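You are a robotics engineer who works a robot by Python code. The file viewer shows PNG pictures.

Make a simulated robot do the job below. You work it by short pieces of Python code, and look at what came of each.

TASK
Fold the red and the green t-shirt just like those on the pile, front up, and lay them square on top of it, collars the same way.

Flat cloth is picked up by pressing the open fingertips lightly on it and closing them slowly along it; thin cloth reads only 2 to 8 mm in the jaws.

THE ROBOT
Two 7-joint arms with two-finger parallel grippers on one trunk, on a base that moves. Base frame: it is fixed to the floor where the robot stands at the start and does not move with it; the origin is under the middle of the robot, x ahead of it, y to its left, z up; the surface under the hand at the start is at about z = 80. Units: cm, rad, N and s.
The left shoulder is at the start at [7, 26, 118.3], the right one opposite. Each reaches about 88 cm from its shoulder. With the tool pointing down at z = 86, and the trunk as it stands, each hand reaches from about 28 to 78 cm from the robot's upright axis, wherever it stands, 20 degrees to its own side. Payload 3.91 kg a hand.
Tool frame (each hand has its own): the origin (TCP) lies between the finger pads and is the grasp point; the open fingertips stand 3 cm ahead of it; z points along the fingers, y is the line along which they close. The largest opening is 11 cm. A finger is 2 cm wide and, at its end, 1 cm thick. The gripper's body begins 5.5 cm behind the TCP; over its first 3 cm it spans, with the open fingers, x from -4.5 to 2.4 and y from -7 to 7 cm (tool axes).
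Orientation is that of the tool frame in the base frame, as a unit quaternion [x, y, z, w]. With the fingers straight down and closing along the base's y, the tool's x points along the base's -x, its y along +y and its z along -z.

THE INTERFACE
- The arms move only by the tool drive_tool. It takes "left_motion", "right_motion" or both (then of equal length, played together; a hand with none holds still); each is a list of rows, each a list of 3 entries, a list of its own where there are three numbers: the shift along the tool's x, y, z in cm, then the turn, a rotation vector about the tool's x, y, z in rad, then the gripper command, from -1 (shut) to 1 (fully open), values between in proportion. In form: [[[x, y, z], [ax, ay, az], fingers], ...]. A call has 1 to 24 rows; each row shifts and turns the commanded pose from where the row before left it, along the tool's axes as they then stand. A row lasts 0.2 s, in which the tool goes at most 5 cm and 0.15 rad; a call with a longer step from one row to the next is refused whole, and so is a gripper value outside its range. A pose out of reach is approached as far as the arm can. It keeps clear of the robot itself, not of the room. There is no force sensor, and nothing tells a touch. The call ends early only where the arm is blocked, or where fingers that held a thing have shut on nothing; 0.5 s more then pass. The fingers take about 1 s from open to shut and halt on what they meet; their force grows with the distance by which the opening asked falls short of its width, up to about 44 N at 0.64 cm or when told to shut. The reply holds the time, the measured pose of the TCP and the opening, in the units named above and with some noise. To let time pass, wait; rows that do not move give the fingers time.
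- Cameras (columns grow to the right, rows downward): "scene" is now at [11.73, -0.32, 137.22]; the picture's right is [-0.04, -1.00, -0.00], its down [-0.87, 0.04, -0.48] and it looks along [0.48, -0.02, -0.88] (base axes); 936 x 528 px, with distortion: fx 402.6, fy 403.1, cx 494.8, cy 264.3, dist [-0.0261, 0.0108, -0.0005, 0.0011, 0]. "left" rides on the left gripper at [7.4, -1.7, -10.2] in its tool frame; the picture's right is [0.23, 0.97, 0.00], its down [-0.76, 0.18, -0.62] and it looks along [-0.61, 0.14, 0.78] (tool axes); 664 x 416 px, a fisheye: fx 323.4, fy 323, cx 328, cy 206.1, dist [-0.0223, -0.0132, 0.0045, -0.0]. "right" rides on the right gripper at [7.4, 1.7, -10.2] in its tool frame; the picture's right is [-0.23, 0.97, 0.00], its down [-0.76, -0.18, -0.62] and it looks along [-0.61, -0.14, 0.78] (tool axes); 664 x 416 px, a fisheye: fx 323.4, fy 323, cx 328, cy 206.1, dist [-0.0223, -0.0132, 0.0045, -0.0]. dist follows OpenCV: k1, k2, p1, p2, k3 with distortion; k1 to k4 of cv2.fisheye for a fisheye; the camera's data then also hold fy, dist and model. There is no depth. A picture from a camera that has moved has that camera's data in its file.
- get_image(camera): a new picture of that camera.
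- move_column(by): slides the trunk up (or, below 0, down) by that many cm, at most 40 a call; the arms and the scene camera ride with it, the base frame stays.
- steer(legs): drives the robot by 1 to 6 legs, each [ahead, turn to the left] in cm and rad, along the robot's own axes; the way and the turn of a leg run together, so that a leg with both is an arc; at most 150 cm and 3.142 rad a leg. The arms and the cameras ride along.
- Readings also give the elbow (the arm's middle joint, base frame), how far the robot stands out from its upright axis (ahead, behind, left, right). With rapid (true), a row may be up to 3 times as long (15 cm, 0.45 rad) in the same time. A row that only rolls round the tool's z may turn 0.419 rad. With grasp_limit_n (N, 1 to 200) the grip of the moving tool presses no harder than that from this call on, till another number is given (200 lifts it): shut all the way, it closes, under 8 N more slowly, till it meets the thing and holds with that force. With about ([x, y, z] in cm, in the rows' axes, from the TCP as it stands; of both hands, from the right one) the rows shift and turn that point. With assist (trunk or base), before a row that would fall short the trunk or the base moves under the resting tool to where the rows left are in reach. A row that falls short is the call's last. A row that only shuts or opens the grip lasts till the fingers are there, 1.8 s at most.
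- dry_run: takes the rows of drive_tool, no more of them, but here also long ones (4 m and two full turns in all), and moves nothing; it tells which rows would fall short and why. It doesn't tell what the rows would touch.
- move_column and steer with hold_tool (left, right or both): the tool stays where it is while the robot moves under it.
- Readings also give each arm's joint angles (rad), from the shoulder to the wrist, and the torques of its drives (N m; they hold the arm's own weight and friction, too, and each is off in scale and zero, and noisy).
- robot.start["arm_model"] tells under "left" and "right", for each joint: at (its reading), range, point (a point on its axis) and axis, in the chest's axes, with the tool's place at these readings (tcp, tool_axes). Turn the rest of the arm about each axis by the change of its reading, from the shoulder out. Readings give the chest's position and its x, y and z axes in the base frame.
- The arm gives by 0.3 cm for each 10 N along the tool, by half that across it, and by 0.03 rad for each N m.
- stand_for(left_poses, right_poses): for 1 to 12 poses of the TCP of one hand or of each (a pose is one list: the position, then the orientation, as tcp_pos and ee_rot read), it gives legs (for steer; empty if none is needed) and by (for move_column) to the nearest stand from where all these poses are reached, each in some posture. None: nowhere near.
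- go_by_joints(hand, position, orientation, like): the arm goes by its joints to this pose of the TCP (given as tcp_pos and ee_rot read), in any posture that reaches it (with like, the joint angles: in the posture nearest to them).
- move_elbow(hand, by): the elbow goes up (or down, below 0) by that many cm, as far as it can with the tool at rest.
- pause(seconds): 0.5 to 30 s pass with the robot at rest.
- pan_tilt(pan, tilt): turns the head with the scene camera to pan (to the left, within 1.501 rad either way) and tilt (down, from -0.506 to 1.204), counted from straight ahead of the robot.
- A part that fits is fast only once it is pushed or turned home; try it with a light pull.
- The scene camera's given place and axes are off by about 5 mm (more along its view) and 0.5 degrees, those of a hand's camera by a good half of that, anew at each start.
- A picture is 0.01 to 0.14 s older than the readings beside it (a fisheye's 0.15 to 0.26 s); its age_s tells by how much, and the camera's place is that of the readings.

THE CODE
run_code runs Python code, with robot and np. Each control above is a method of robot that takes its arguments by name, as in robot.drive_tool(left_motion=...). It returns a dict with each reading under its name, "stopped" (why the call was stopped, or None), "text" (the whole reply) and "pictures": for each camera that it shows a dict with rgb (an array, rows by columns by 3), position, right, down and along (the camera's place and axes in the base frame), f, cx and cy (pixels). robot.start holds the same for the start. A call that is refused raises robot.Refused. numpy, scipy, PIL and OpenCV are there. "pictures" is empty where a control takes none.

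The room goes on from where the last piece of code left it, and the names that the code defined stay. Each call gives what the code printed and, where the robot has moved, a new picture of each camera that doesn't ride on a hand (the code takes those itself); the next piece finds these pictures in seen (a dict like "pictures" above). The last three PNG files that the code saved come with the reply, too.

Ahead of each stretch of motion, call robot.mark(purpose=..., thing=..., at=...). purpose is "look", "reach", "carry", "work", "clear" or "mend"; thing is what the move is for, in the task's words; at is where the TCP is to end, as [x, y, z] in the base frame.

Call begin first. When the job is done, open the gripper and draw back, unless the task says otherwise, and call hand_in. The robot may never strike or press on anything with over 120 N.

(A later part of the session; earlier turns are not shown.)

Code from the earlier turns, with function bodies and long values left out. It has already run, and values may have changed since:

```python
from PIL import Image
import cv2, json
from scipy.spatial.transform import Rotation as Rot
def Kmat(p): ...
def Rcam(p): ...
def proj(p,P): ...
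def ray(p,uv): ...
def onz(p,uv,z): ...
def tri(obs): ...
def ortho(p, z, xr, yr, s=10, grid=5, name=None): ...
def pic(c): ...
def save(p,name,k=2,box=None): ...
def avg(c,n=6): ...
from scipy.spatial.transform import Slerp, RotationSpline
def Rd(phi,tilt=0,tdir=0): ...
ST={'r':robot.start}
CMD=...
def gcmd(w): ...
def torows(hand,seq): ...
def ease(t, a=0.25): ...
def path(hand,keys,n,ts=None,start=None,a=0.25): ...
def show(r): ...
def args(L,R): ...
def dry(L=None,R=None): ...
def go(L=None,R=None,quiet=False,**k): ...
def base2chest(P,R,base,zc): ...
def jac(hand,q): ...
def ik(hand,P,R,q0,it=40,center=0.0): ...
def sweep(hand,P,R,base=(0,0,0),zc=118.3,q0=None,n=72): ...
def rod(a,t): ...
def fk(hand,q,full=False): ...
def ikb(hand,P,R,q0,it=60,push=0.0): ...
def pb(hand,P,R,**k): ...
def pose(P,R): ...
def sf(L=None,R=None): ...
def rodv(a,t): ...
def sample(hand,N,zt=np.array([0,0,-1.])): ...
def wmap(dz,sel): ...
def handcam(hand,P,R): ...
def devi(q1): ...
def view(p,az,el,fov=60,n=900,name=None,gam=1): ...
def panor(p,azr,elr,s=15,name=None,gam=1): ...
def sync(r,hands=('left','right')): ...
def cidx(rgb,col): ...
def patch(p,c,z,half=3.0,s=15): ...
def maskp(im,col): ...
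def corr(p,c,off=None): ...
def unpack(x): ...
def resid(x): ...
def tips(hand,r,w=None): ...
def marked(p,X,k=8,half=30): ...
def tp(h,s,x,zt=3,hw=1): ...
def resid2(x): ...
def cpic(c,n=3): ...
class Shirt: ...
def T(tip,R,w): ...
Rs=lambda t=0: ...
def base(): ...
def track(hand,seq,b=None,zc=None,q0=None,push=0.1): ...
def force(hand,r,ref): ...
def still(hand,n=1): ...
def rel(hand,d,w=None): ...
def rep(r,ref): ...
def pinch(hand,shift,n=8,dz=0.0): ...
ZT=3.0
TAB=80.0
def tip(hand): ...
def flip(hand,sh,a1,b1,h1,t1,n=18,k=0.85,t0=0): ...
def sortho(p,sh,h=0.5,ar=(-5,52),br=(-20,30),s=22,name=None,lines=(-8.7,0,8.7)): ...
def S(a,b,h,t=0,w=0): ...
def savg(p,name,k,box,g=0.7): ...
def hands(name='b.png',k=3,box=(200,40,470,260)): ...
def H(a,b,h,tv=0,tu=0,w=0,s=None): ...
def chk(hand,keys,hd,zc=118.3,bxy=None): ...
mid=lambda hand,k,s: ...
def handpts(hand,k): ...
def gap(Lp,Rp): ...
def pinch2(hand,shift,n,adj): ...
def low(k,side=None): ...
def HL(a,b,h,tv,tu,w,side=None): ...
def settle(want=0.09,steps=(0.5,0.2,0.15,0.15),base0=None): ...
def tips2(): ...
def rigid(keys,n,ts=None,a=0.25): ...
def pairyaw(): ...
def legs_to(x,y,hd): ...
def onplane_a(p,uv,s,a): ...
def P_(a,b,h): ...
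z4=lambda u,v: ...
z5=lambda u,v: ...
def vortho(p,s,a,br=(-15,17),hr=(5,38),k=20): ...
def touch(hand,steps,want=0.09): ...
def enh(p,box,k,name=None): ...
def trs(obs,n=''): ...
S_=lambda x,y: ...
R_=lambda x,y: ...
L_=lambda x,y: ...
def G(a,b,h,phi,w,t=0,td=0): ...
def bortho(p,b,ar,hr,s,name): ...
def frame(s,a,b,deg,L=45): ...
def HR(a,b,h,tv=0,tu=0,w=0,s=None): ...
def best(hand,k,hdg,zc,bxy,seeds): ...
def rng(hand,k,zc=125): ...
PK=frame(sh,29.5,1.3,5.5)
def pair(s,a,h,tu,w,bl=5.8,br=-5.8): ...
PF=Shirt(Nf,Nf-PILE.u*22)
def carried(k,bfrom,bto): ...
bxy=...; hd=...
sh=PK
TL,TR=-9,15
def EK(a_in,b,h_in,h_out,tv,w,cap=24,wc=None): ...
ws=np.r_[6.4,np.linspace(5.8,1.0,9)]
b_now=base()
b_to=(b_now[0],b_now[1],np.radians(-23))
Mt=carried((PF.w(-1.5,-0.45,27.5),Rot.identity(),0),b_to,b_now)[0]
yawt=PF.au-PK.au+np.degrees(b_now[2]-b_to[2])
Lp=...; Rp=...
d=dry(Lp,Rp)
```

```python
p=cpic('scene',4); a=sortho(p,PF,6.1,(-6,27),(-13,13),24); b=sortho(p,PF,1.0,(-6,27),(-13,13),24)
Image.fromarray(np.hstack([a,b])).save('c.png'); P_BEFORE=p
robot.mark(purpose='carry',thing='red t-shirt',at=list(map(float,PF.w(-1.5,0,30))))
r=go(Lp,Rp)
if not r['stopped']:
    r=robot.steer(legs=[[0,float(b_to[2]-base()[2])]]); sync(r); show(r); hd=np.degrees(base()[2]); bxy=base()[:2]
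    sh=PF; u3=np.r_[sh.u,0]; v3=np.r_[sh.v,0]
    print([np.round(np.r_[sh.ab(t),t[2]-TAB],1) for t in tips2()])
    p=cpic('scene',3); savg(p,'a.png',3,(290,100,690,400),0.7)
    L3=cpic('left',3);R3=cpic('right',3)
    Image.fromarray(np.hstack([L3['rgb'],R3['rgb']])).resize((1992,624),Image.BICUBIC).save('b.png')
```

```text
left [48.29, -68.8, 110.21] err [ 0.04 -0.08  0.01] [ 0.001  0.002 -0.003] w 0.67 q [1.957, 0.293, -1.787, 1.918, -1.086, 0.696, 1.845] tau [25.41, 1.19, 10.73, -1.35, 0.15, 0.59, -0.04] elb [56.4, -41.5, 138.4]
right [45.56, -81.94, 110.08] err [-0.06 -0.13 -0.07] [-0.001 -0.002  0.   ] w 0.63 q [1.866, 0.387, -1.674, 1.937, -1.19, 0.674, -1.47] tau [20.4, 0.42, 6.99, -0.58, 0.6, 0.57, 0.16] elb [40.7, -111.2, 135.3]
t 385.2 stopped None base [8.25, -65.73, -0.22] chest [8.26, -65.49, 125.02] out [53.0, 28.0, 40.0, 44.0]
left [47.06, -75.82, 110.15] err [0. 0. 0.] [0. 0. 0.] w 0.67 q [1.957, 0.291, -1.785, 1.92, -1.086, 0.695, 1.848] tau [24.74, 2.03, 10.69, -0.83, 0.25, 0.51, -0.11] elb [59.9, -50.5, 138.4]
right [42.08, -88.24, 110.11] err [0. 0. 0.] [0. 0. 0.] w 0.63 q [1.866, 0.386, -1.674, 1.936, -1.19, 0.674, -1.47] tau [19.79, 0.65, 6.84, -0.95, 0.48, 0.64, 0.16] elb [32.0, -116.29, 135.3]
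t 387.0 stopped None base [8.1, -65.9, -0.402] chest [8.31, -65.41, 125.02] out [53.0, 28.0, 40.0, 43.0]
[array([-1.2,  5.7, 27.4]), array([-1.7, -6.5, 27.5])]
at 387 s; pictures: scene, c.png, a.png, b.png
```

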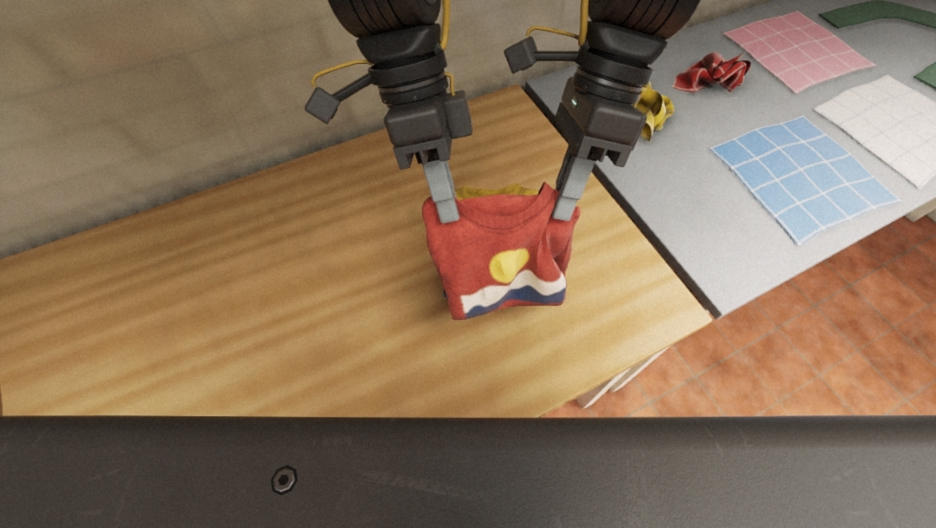

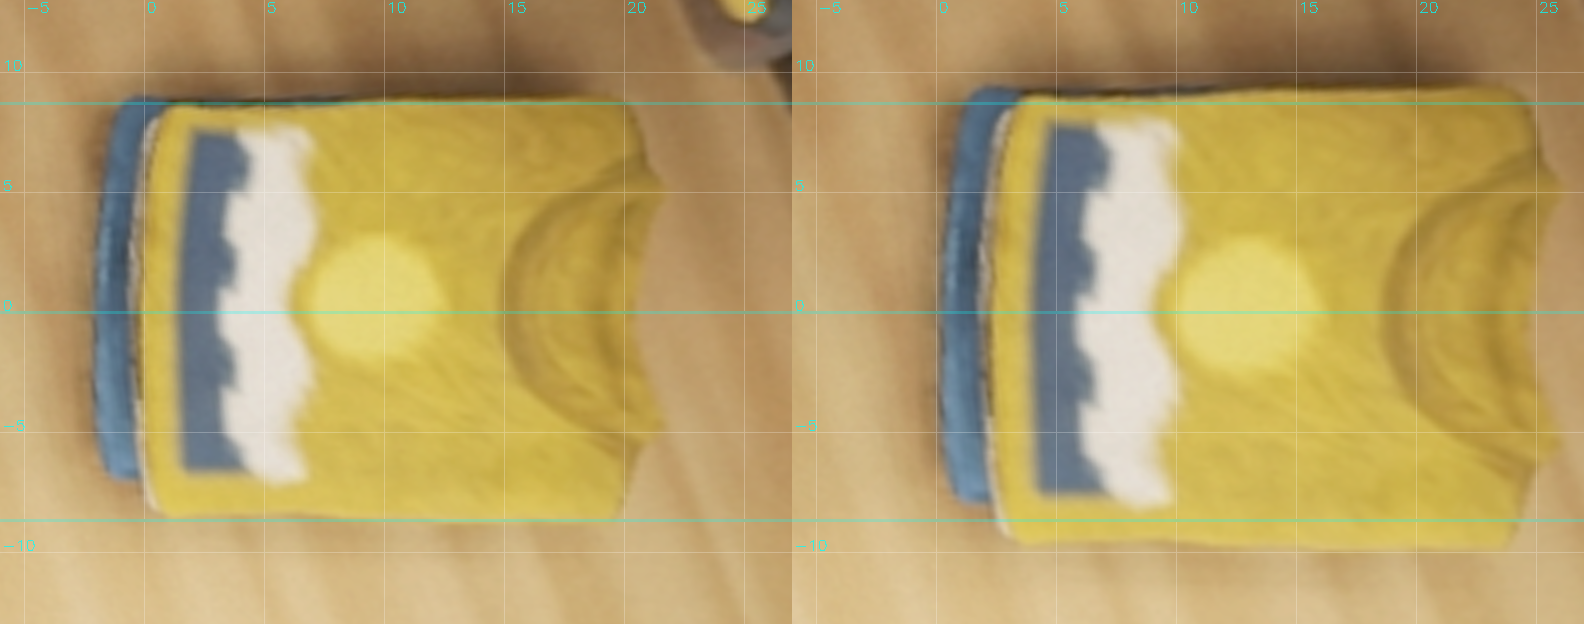

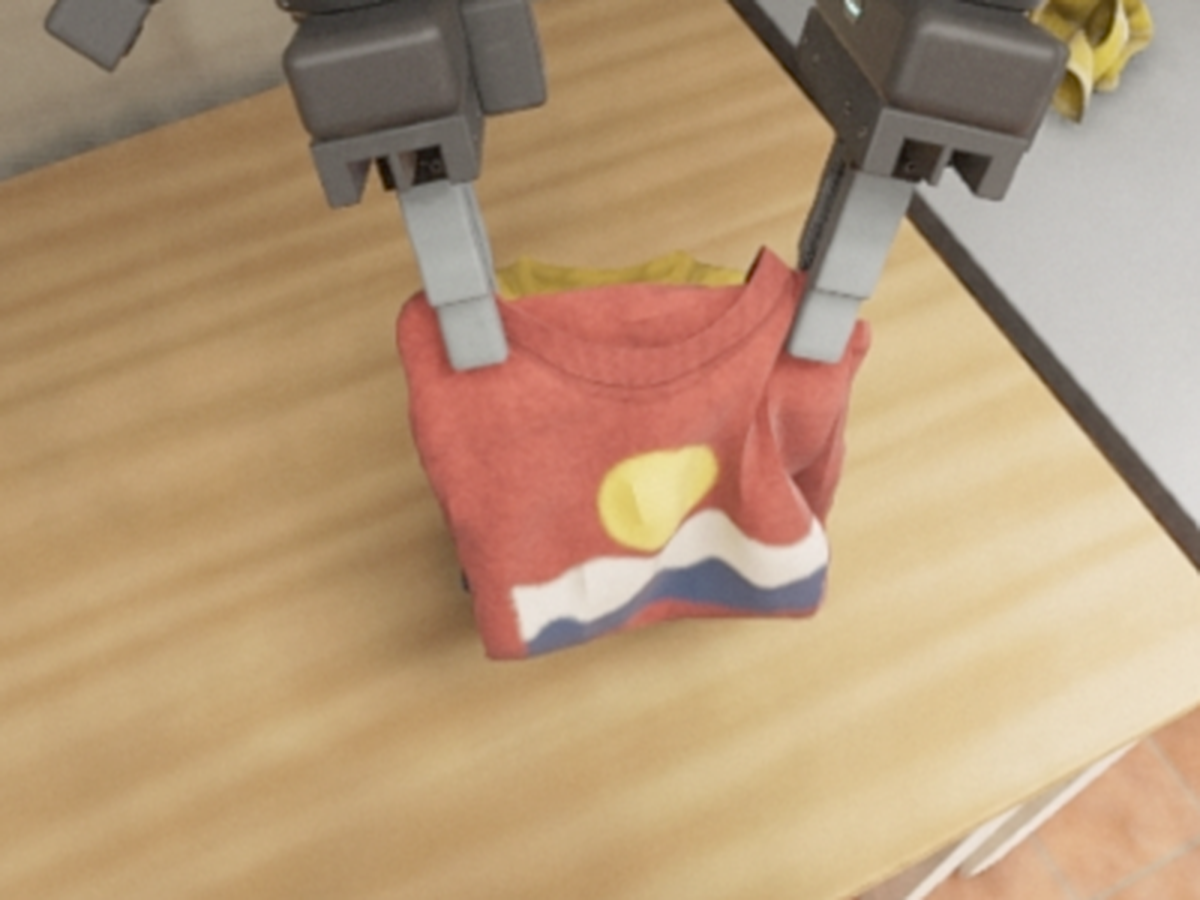

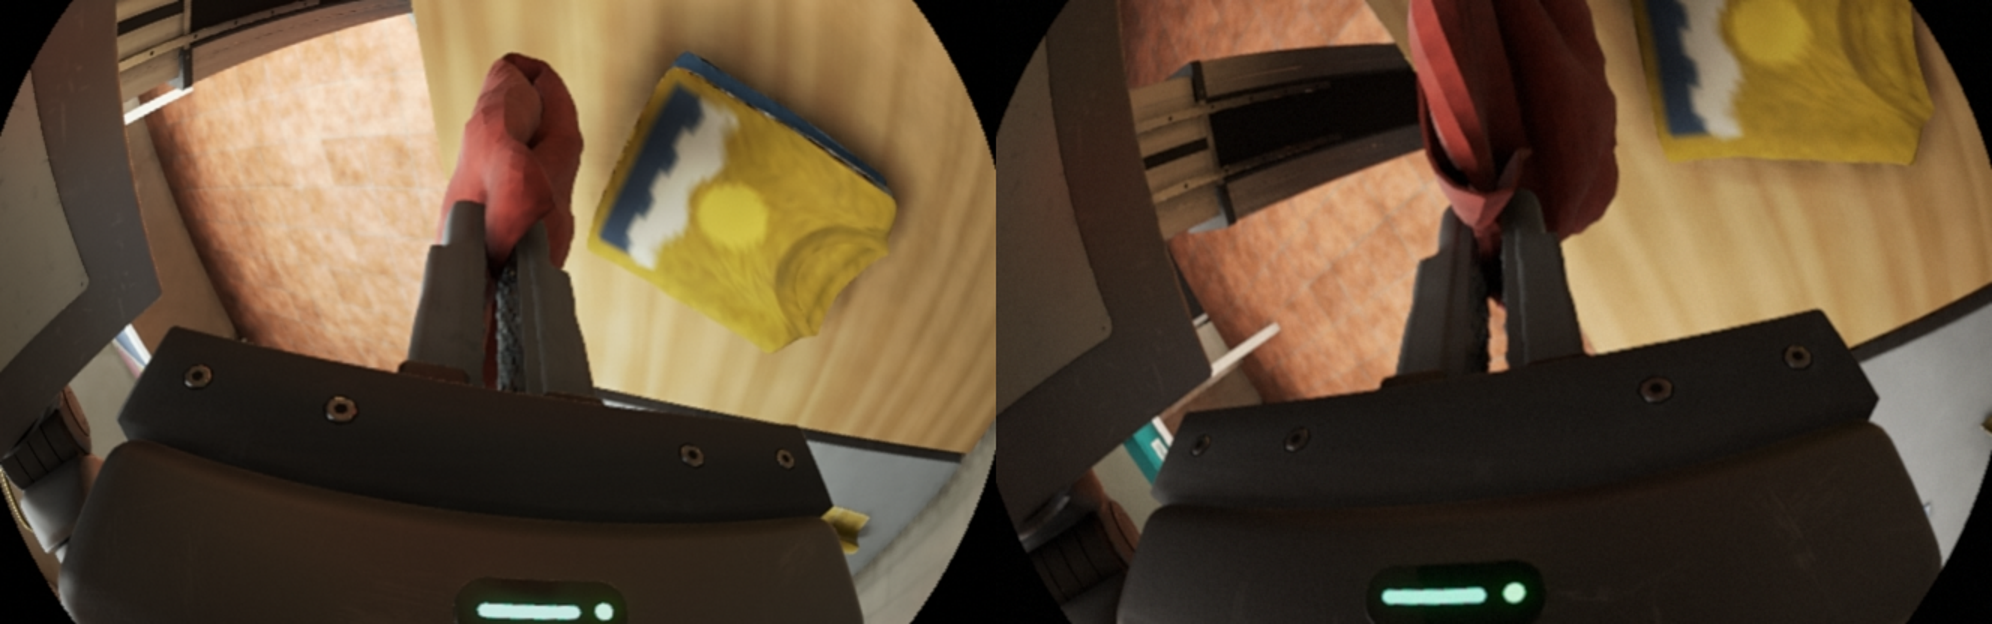

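```python
trs([(p,(452.3,319)),(L3,(338,36))],'left bottom')
for h in (9,10,11,12): print(h,[np.round(sh.ab(onz(p,uv,TAB+h)[0]),1) for uv in ((452.3,319),(510,307),(561.7,304))])
Lp,Rp=rigid([(PF.w(3.0,-0.3,24.3),0,0),(PF.w(8.5,-0.3,18.3),0,0),(PF.w(13.6,-0.3,12),0,0),(PF.w(16.0,-0.3,8.2),0,0)],20,a=0.2)
print(chk('left',Lp[::2],hd,125,bxy)); print(chk('right',Rp[::2],hd,125,bxy)); d=dry(Lp,Rp); print(low(Lp[-1],1),low(Lp[-1],-1),low(Rp[-1],1),low(Rp[-1],-1))
```

```text
left bottom [-7.4  6.7] h 13.0 [array([ 0.8, -0.5]), array([-0.2, -1.4])]
9 [array([-5.9,  7.2]), array([-4.5, -1.4]), array([-4.5, -9.2])]
10 [array([-6.3,  7.1]), array([-4.9, -1.4]), array([-4.9, -9. ])]
11 [array([-6.7,  7. ]), array([-5.4, -1.3]), array([-5.4, -8.8])]
12 [array([-7.1,  6.9]), array([-5.8, -1.3]), array([-5.8, -8.6])]
0.0/0.58j4 0.0/0.57j5 0.0/0.54j3 0.0/0.51j3 0.0/0.48j3 0.0/0.45j3 0.0/0.42j3 0.0/0.38j3 0.0/0.32j3 0.0/0.28j3
0.0/0.56j4 0.0/0.58j5 0.0/0.55j3 0.0/0.52j3 0.0/0.49j3 0.0/0.46j3 0.0/0.43j3 0.0/0.39j3 0.0/0.33j3 0.0/0.28j3
left_motion max step 1.65 0.0
right_motion max step 1.65 0.0
every row is in reach
7.764436658171618 8.089602325732372 7.688536520620431 7.930964726494764
at 387 s; pictures: scene
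```

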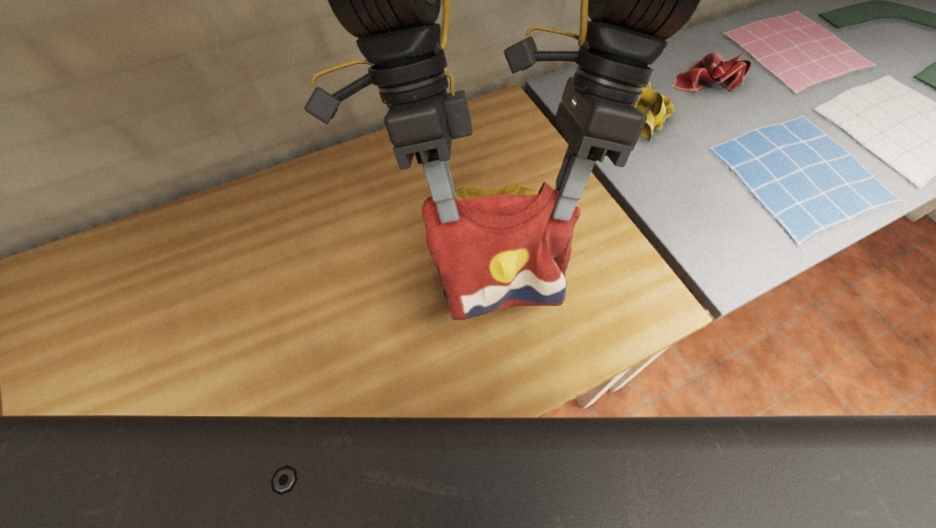

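```python
Lp,Rp=rigid([(PF.w(2.5,0.6,23.3),0,0),(PF.w(8.5,0.4,19.8),0,0),(PF.w(13.5,0.1,14),0,0),(PF.w(15.9,-0.15,7.9),0,0)],22,a=0.2)
d=dry(Lp,Rp)
robot.mark(purpose='carry',thing='red t-shirt',at=list(map(float,Lp[-1][0])))
r=go(Lp,Rp)
p=cpic('scene',4); sortho(p,PF,8.3,(-6,27),(-13,13),28,'a.png')
L3=cpic('left',3);R3=cpic('right',3)
Image.fromarray(np.hstack([L3['rgb'],R3['rgb']])).resize((1992,624),Image.BICUBIC).save('b.png')
Image.fromarray(np.hstack([sortho(L3,PF,7,(-5,27),(-13,13),24),sortho(R3,PF,7.5,(-5,27),(-13,13),24)])).save('c.png')
```

```text
left_motion max step 1.58 0.0
right_motion max step 1.58 0.0
every row is in reach
left [63.46, -81.48, 90.67] err [-0.06 -0.08  0.07] [-0.  0.  0.] w 0.67 q [1.618, -0.066, -2.314, 0.881, -1.019, 0.93, 1.15] tau [30.4, 0.69, 6.43, -1.26, -0.26, 0.55, -0.13] elb [57.6, -63.5, 124.7]
right [58.54, -93.83, 90.61] err [-0.   -0.01  0.05] [0. 0. 0.] w 0.63 q [1.587, -0.07, -2.286, 0.808, -1.049, 0.972, -2.162] tau [24.14, 1.55, 3.08, -1.95, -0.06, 0.31, 0.2] elb [41.0, -102.3, 123.6]
t 392.0 stopped None base [8.1, -65.9, -0.402] chest [8.23, -65.47, 125.03] out [72.0, 28.0, 32.0, 32.0]
at 392 s; pictures: scene, a.png, b.png, c.png
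```

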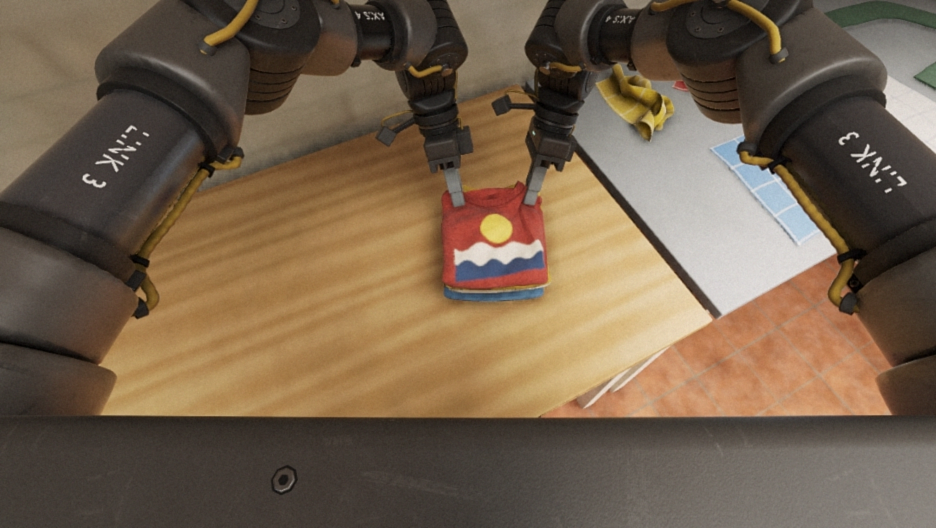

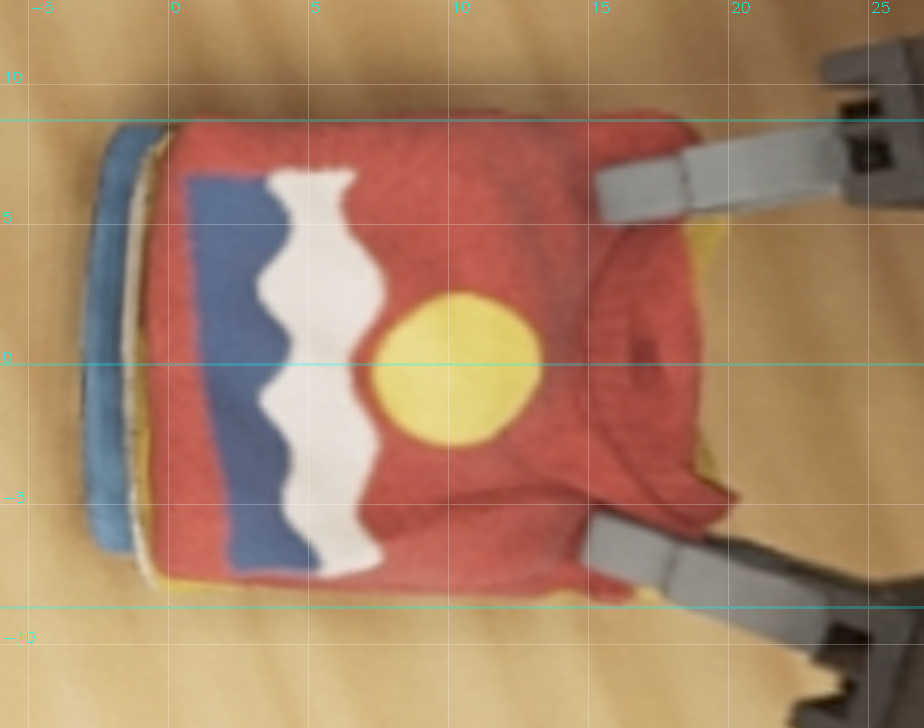

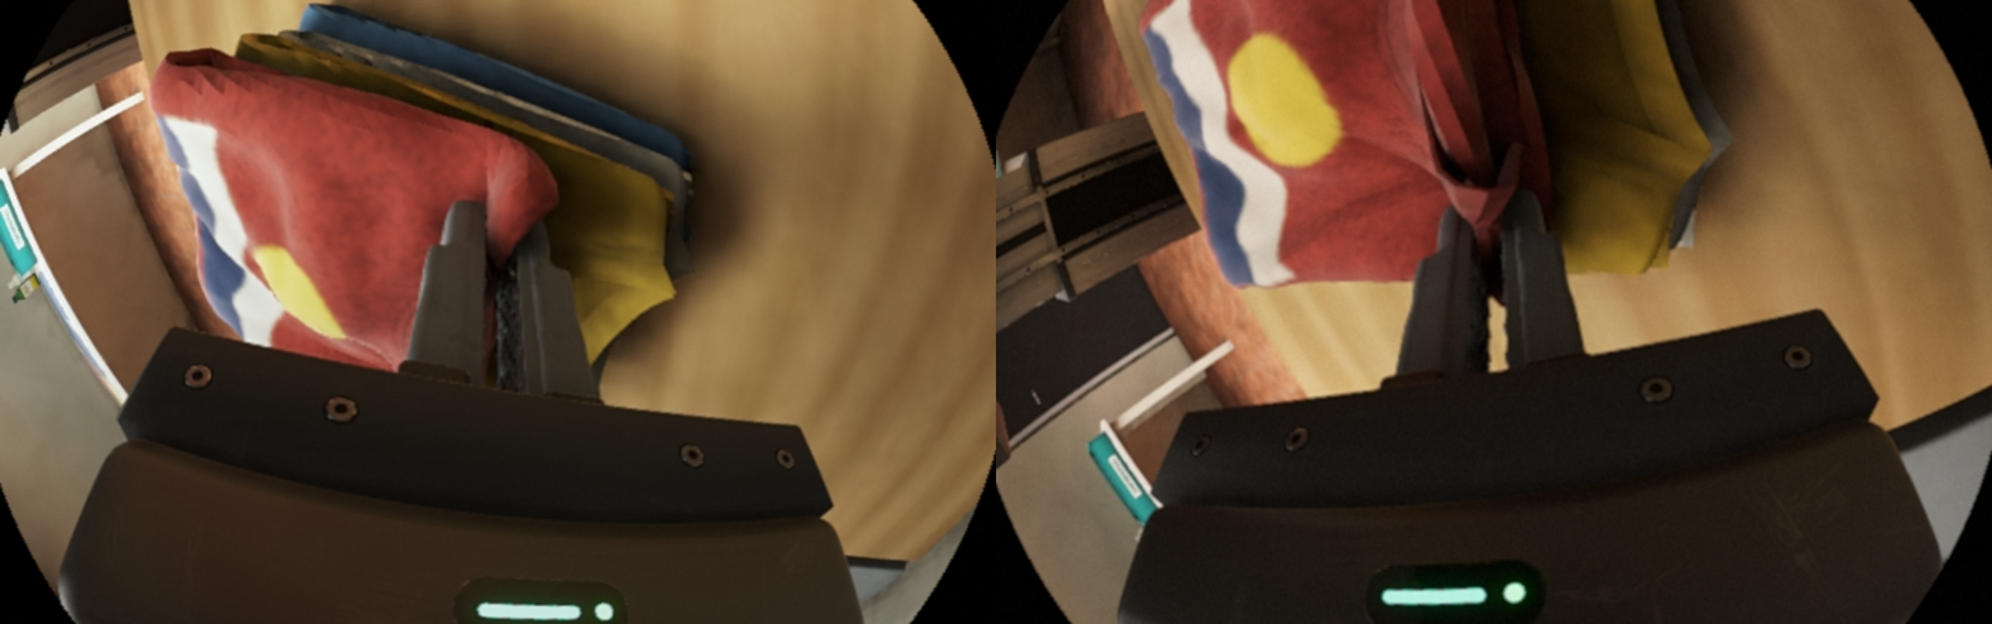

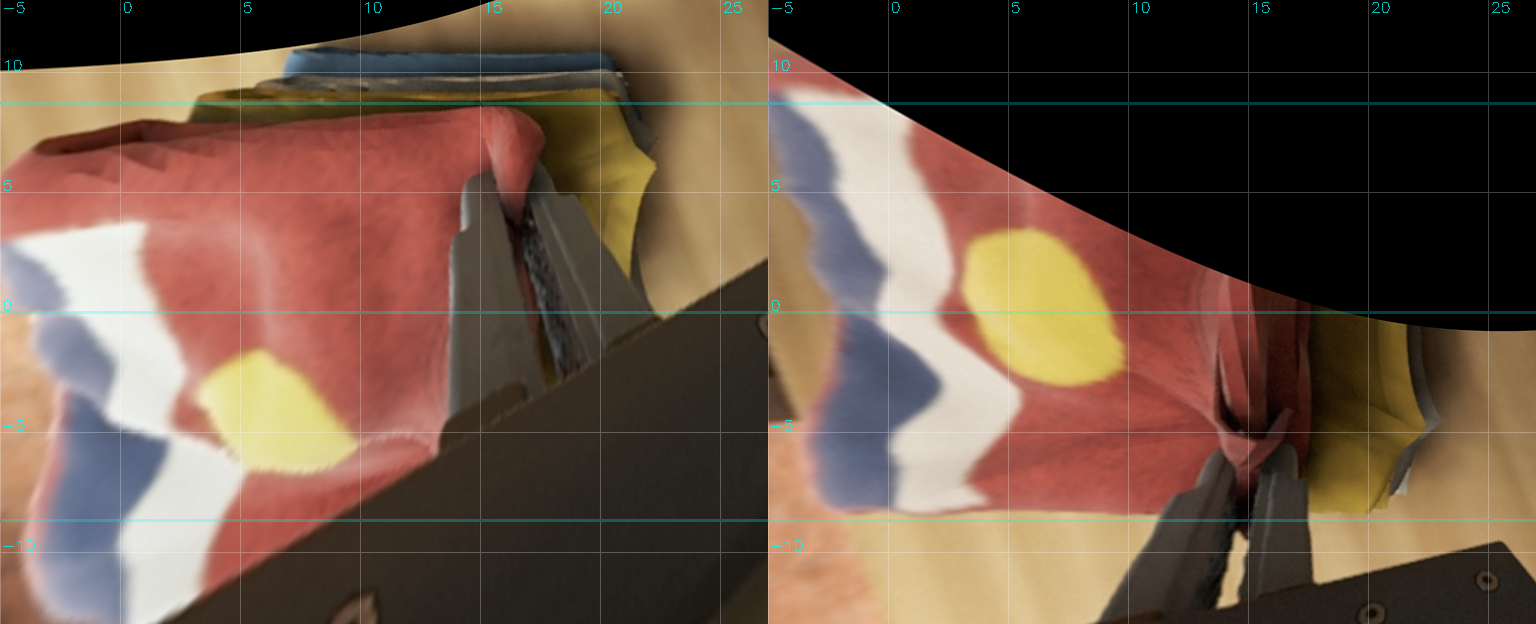

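```python
tl,tr=[sh.ab(t) for t in tips2()]; print(tl,tr)
ws=np.linspace(1.2,6.6,9)
Lp=[EK(tl[0]-0.4,tl[1],hi,ho,TL,w) for w,hi,ho in zip(ws,np.linspace(7.7,7.4,9),np.linspace(7.2,6.7,9))]
Rp=[EK(tr[0]-0.4,tr[1],hi,ho,TR,w) for w,hi,ho in zip(ws,np.linspace(7.6,7.3,9),np.linspace(7.1,6.7,9))]
def blend(hand,seq):
    "ease the turn in from the present pose"
    R0=CMD[hand][1]; out=[]
    for i,k in enumerate(seq):
        s=min(1,(i+1)/4); R=Slerp([0,1],Rot.concatenate([R0,k[1]]))(s); t=k[0]+k[1].apply([0,0,ZT]); out.append(T(t,R,k[2]))
    return out
Lp=blend('left',Lp); Rp=blend('right',Rp)
print(gap(Lp,Rp)); d=dry(Lp,Rp)
robot.mark(purpose='clear',thing='red t-shirt',at=list(map(float,Lp[-1][0])))
r=go(Lp,Rp)
p=cpic('scene',4); sortho(p,PF,8.3,(-6,27),(-13,13),28,'a.png')
L3=cpic('left',3);R3=cpic('right',3)
Image.fromarray(np.hstack([L3['rgb'],R3['rgb']])).resize((1992,624),Image.BICUBIC).save('b.png')
```

```text
[16.15844701  5.91391904] [15.64155299 -6.21391904]
3.5
left_motion max step 0.32 0.085
right_motion max step 0.32 0.088
every row is in reach
left [65.35, -82.11, 90.24] err [-0.02 -0.06  0.06] [ 0.     0.002 -0.001] w 6.55 q [1.663, 0.077, -2.173, 1.211, -0.902, 0.426, 1.3] tau [29.42, 0.08, 8.78, -1.62, 0.24, 0.35, -0.15] elb [59.9, -58.8, 126.8]
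right [60.36, -94.48, 90.15] err [-0.02 -0.01 -0.02] [-0.001  0.005 -0.001] w 6.62 q [1.602, 0.124, -2.054, 1.178, -0.939, 0.407, -2.04] tau [24.18, 0.75, 5.87, -0.66, 0.53, 0.24, 0.23] elb [38.6, -108.8, 124.9]
t 394.2 stopped None base [8.1, -65.9, -0.402] chest [8.25, -65.47, 125.08] out [67.0, 28.0, 34.0, 36.0]
at 395 s; pictures: scene, a.png, b.png
```

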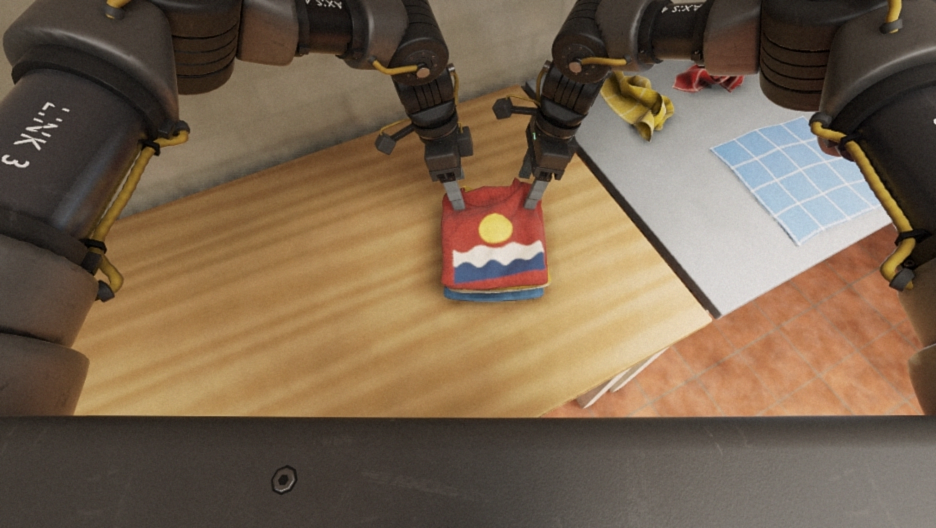

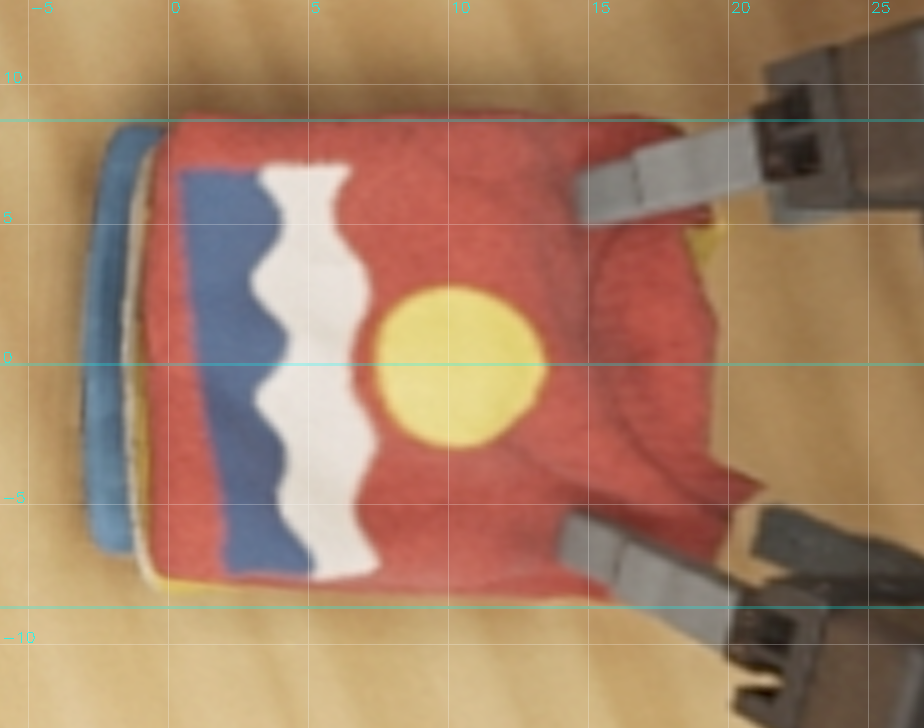

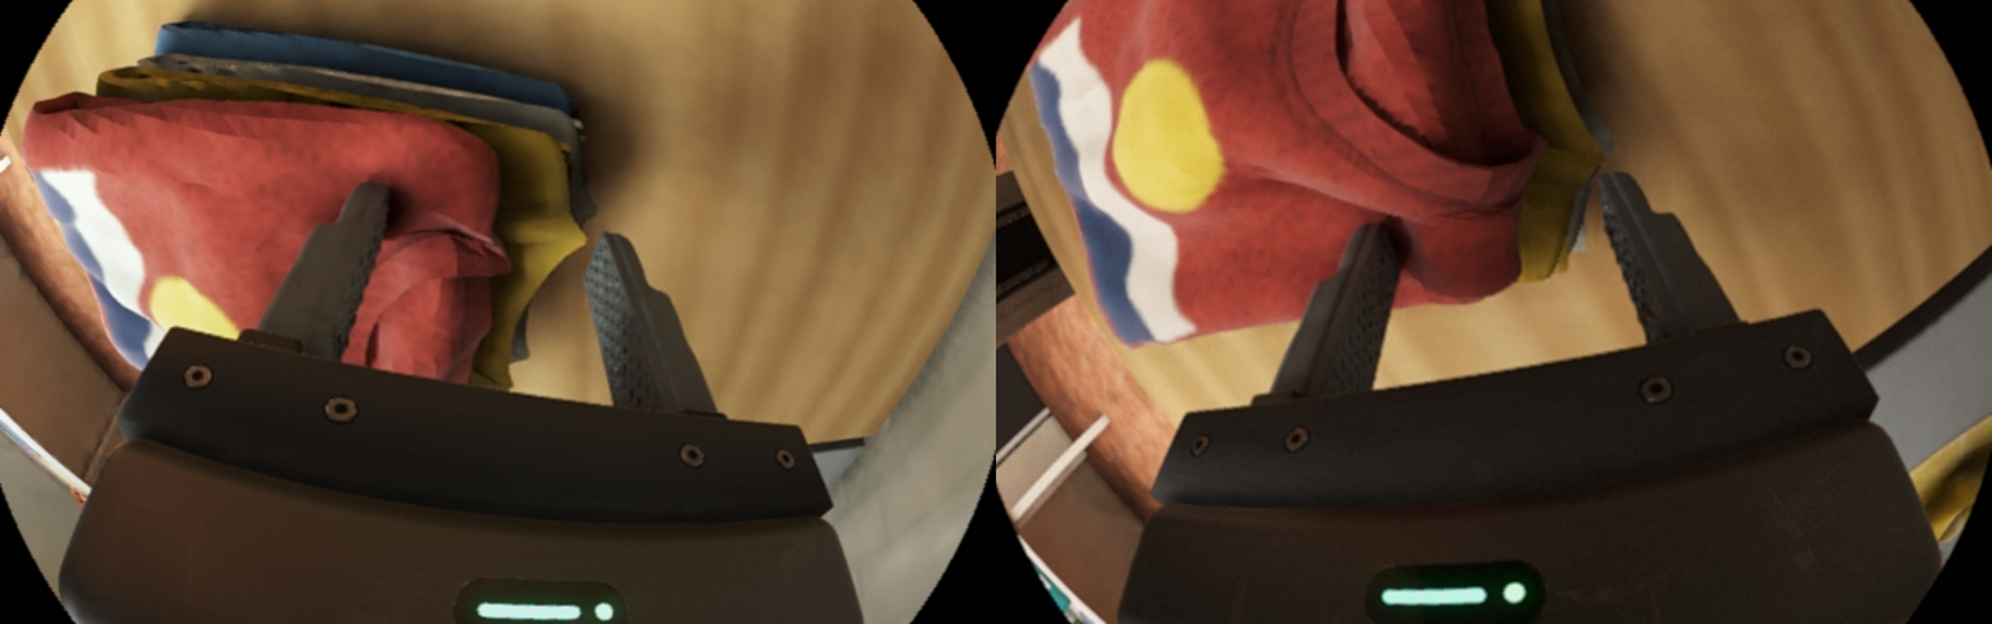

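```python
def up(hand,steps):
    return [(CMD[hand][0]+u3*da+v3*db+[0,0,dh],CMD[hand][1],w) for da,db,dh,w in steps]
Lp=path('left',up('left',[(1.8,0,0.35,6.4),(3.4,0,1.6,6.0),(3,1.5,6,5),(-1,5,11,4.2)]),15,ts=[0.22,0.42,0.7,1],a=0.15)
Rp=path('right',up('right',[(1.8,0,0.35,6.4),(3.4,0,1.6,6.0),(3,-1.5,6,5),(-1,-5,11,4.2)]),15,ts=[0.22,0.42,0.7,1],a=0.15)
d=dry(Lp,Rp)
robot.mark(purpose='clear',thing='red t-shirt',at=list(map(float,Lp[-1][0])))
r=go(Lp,Rp)
p=cpic('scene',4); sortho(p,PF,8.3,(-6,27),(-13,13),28,'a.png')
L3=cpic('left',3);R3=cpic('right',3)
Image.fromarray(np.hstack([L3['rgb'],R3['rgb']])).resize((1992,624),Image.BICUBIC).save('b.png')
Image.fromarray(np.hstack([sortho(L3,PF,7.5,(-5,27),(-13,13),24),sortho(R3,PF,7.5,(-5,27),(-13,13),24)])).save('c.png')
```

```text
left_motion max step 2.07 0.0
right_motion max step 2.07 0.0
every row is in reach
left [66.02, -77.04, 101.21] err [-0.08 -0.04  0.03] [-0.005 -0.004 -0.001] w 4.37 q [1.883, 0.251, -2.107, 1.464, -1.004, 0.478, 1.332] tau [29.65, 0.43, 10.43, -1.47, 0.11, 0.33, -0.14] elb [60.7, -52.1, 135.0]
right [57.72, -98.9, 101.19] err [-0.05 -0.05  0.02] [ 0.001  0.002 -0.   ] w 4.25 q [1.812, 0.288, -1.993, 1.393, -1.052, 0.483, -2.012] tau [23.67, 0.41, 6.36, -1.28, 0.43, 0.46, 0.16] elb [34.7, -113.8, 132.6]
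t 398.1 stopped None base [8.1, -65.9, -0.402] chest [8.25, -65.51, 125.05] out [66.0, 28.0, 41.0, 42.0]
at 398 s; pictures: scene, a.png, b.png, c.png
```

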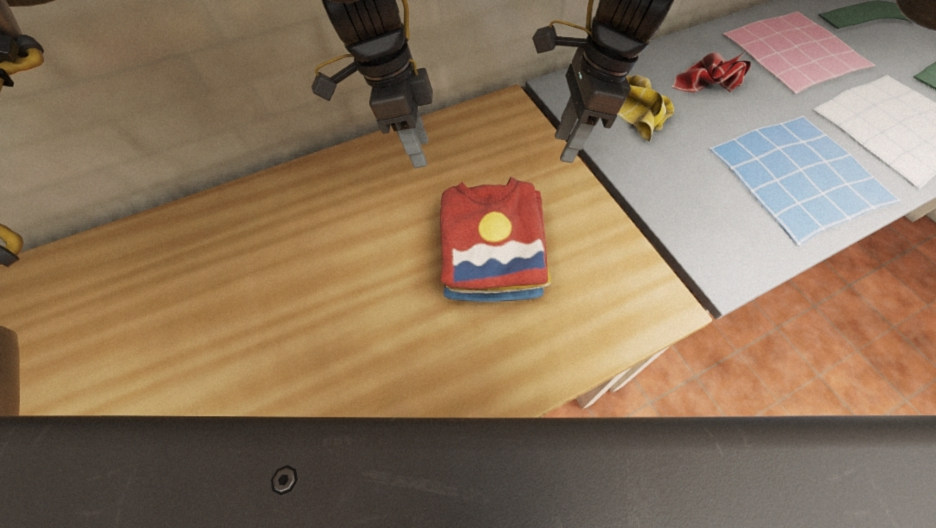

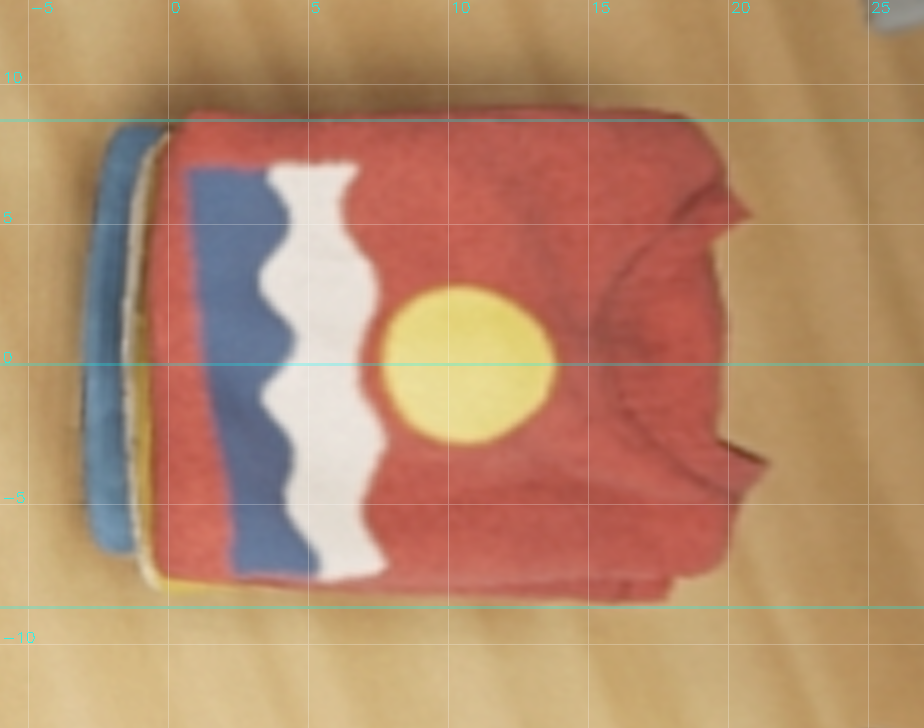

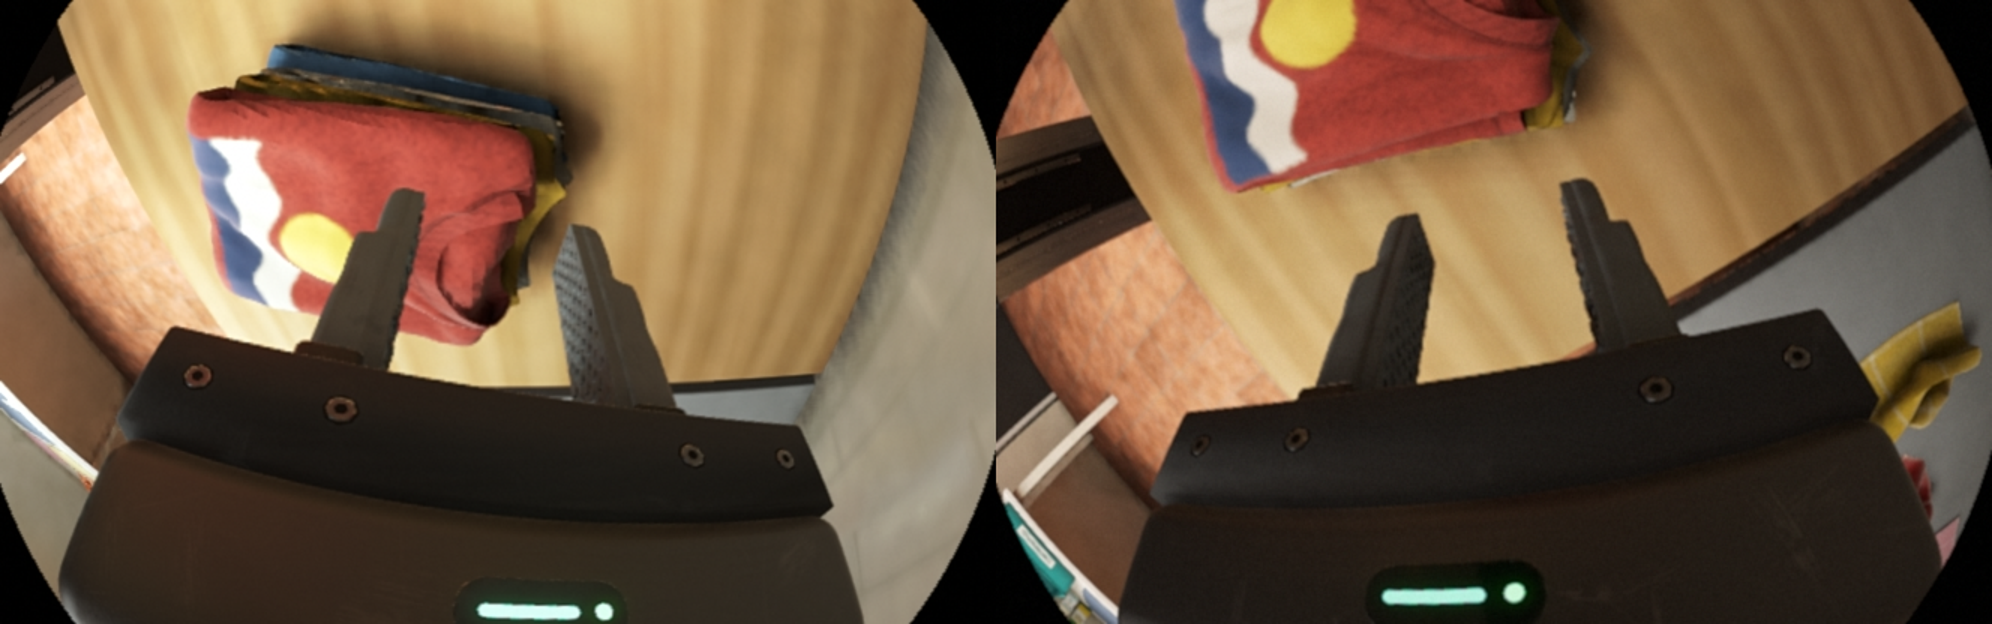

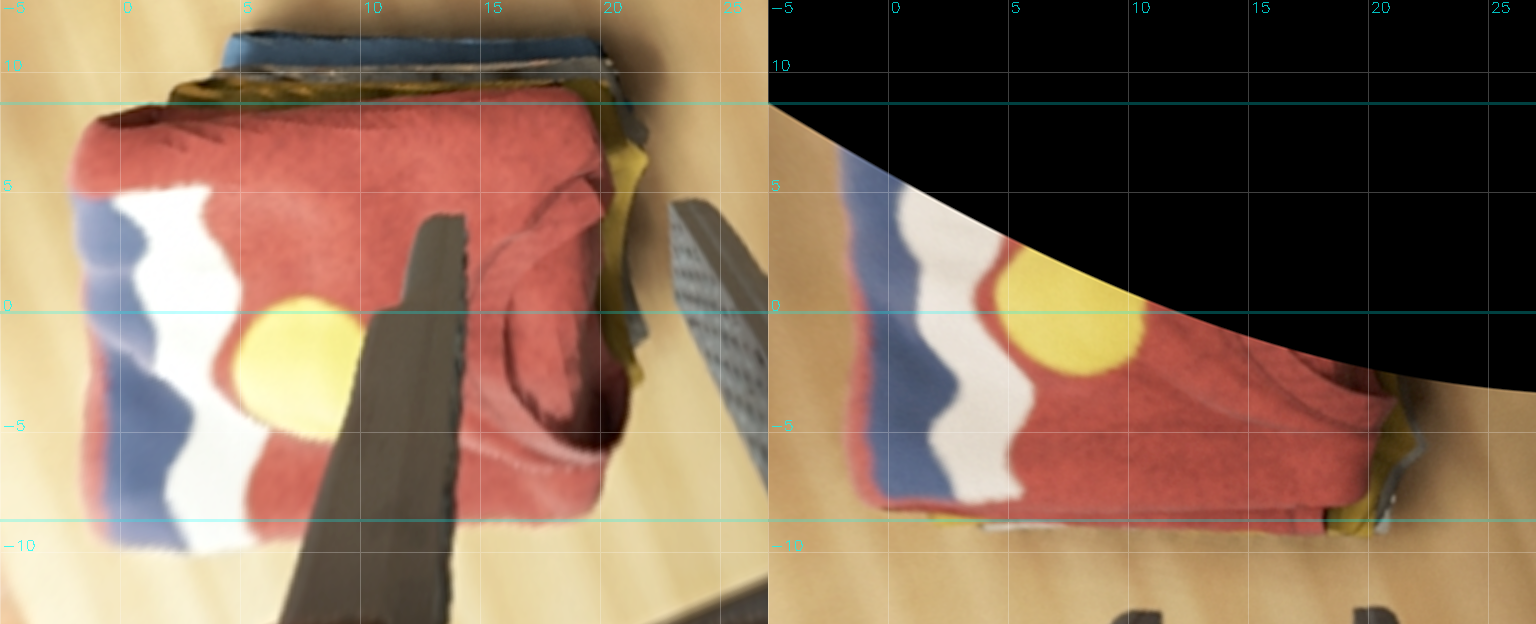

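```python
def planesweep(pa,pb,s,a,b,hs,r=2.0):
    out=[]
    for h in hs:
        A=sortho(pa,s,h,(a-r,a+r),(b-r,b+r),10,lines=()) if False else None
        G_=np.stack(np.meshgrid(np.arange(a-r,a+r,0.1),np.arange(b-r,b+r,0.1)),-1).reshape(-1,2)
        W=np.c_[s.N+G_[:,:1]*s.u+G_[:,1:]*s.v,np.full(len(G_),TAB+h)]
        v=[]
        for q in (pa,pb):
            uv=proj(q,W).astype(np.float32); x=cv2.remap(q['rgb'],uv[:,:1],uv[:,1:],cv2.INTER_LINEAR).reshape(-1,3).astype(float)
            x=x[:,1]/(x[:,0]+1); v.append((x-x.mean())/x.std())
        out.append((v[0]*v[1]).mean())
    i=int(np.argmax(out)); return round(hs[i],1),round(out[i],2)
hs=np.arange(6,13,0.1)
for a,b in ((7,5.5),(7,0),(6,-6),(12.5,0),(9,2.5),(9,-2.5)):
    print(a,b,planesweep(p,L3,PF,a,b,hs),planesweep(p,R3,PF,a,b,hs))
P_RED=p
savg(L3,'b.png',4,(110,15,410,245),0.7)
print(ST['r']['trunk travel left (down, up)'])
```

```text
code131:10: RuntimeWarning: invalid value encountered in divide
  x=x[:,1]/(x[:,0]+1); v.append((x-x.mean())/x.std())
7 5.5 (np.float64(10.0), np.float64(0.9)) (np.float64(6.0), np.float64(nan))
7 0 (np.float64(10.2), np.float64(0.73)) (np.float64(10.3), np.float64(0.28))
6 -6 (np.float64(9.6), np.float64(0.84)) (np.float64(9.3), np.float64(0.8))
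12.5 0 (np.float64(11.7), np.float64(0.46)) (np.float64(10.3), np.float64(0.4))
9 2.5 (np.float64(10.2), np.float64(0.98)) (np.float64(9.9), np.float64(0.4))
9 -2.5 (np.float64(9.9), np.float64(0.78)) (np.float64(9.6), np.float64(0.85))
[-76.0, 18.0]
at 398 s; pictures: b.png
```

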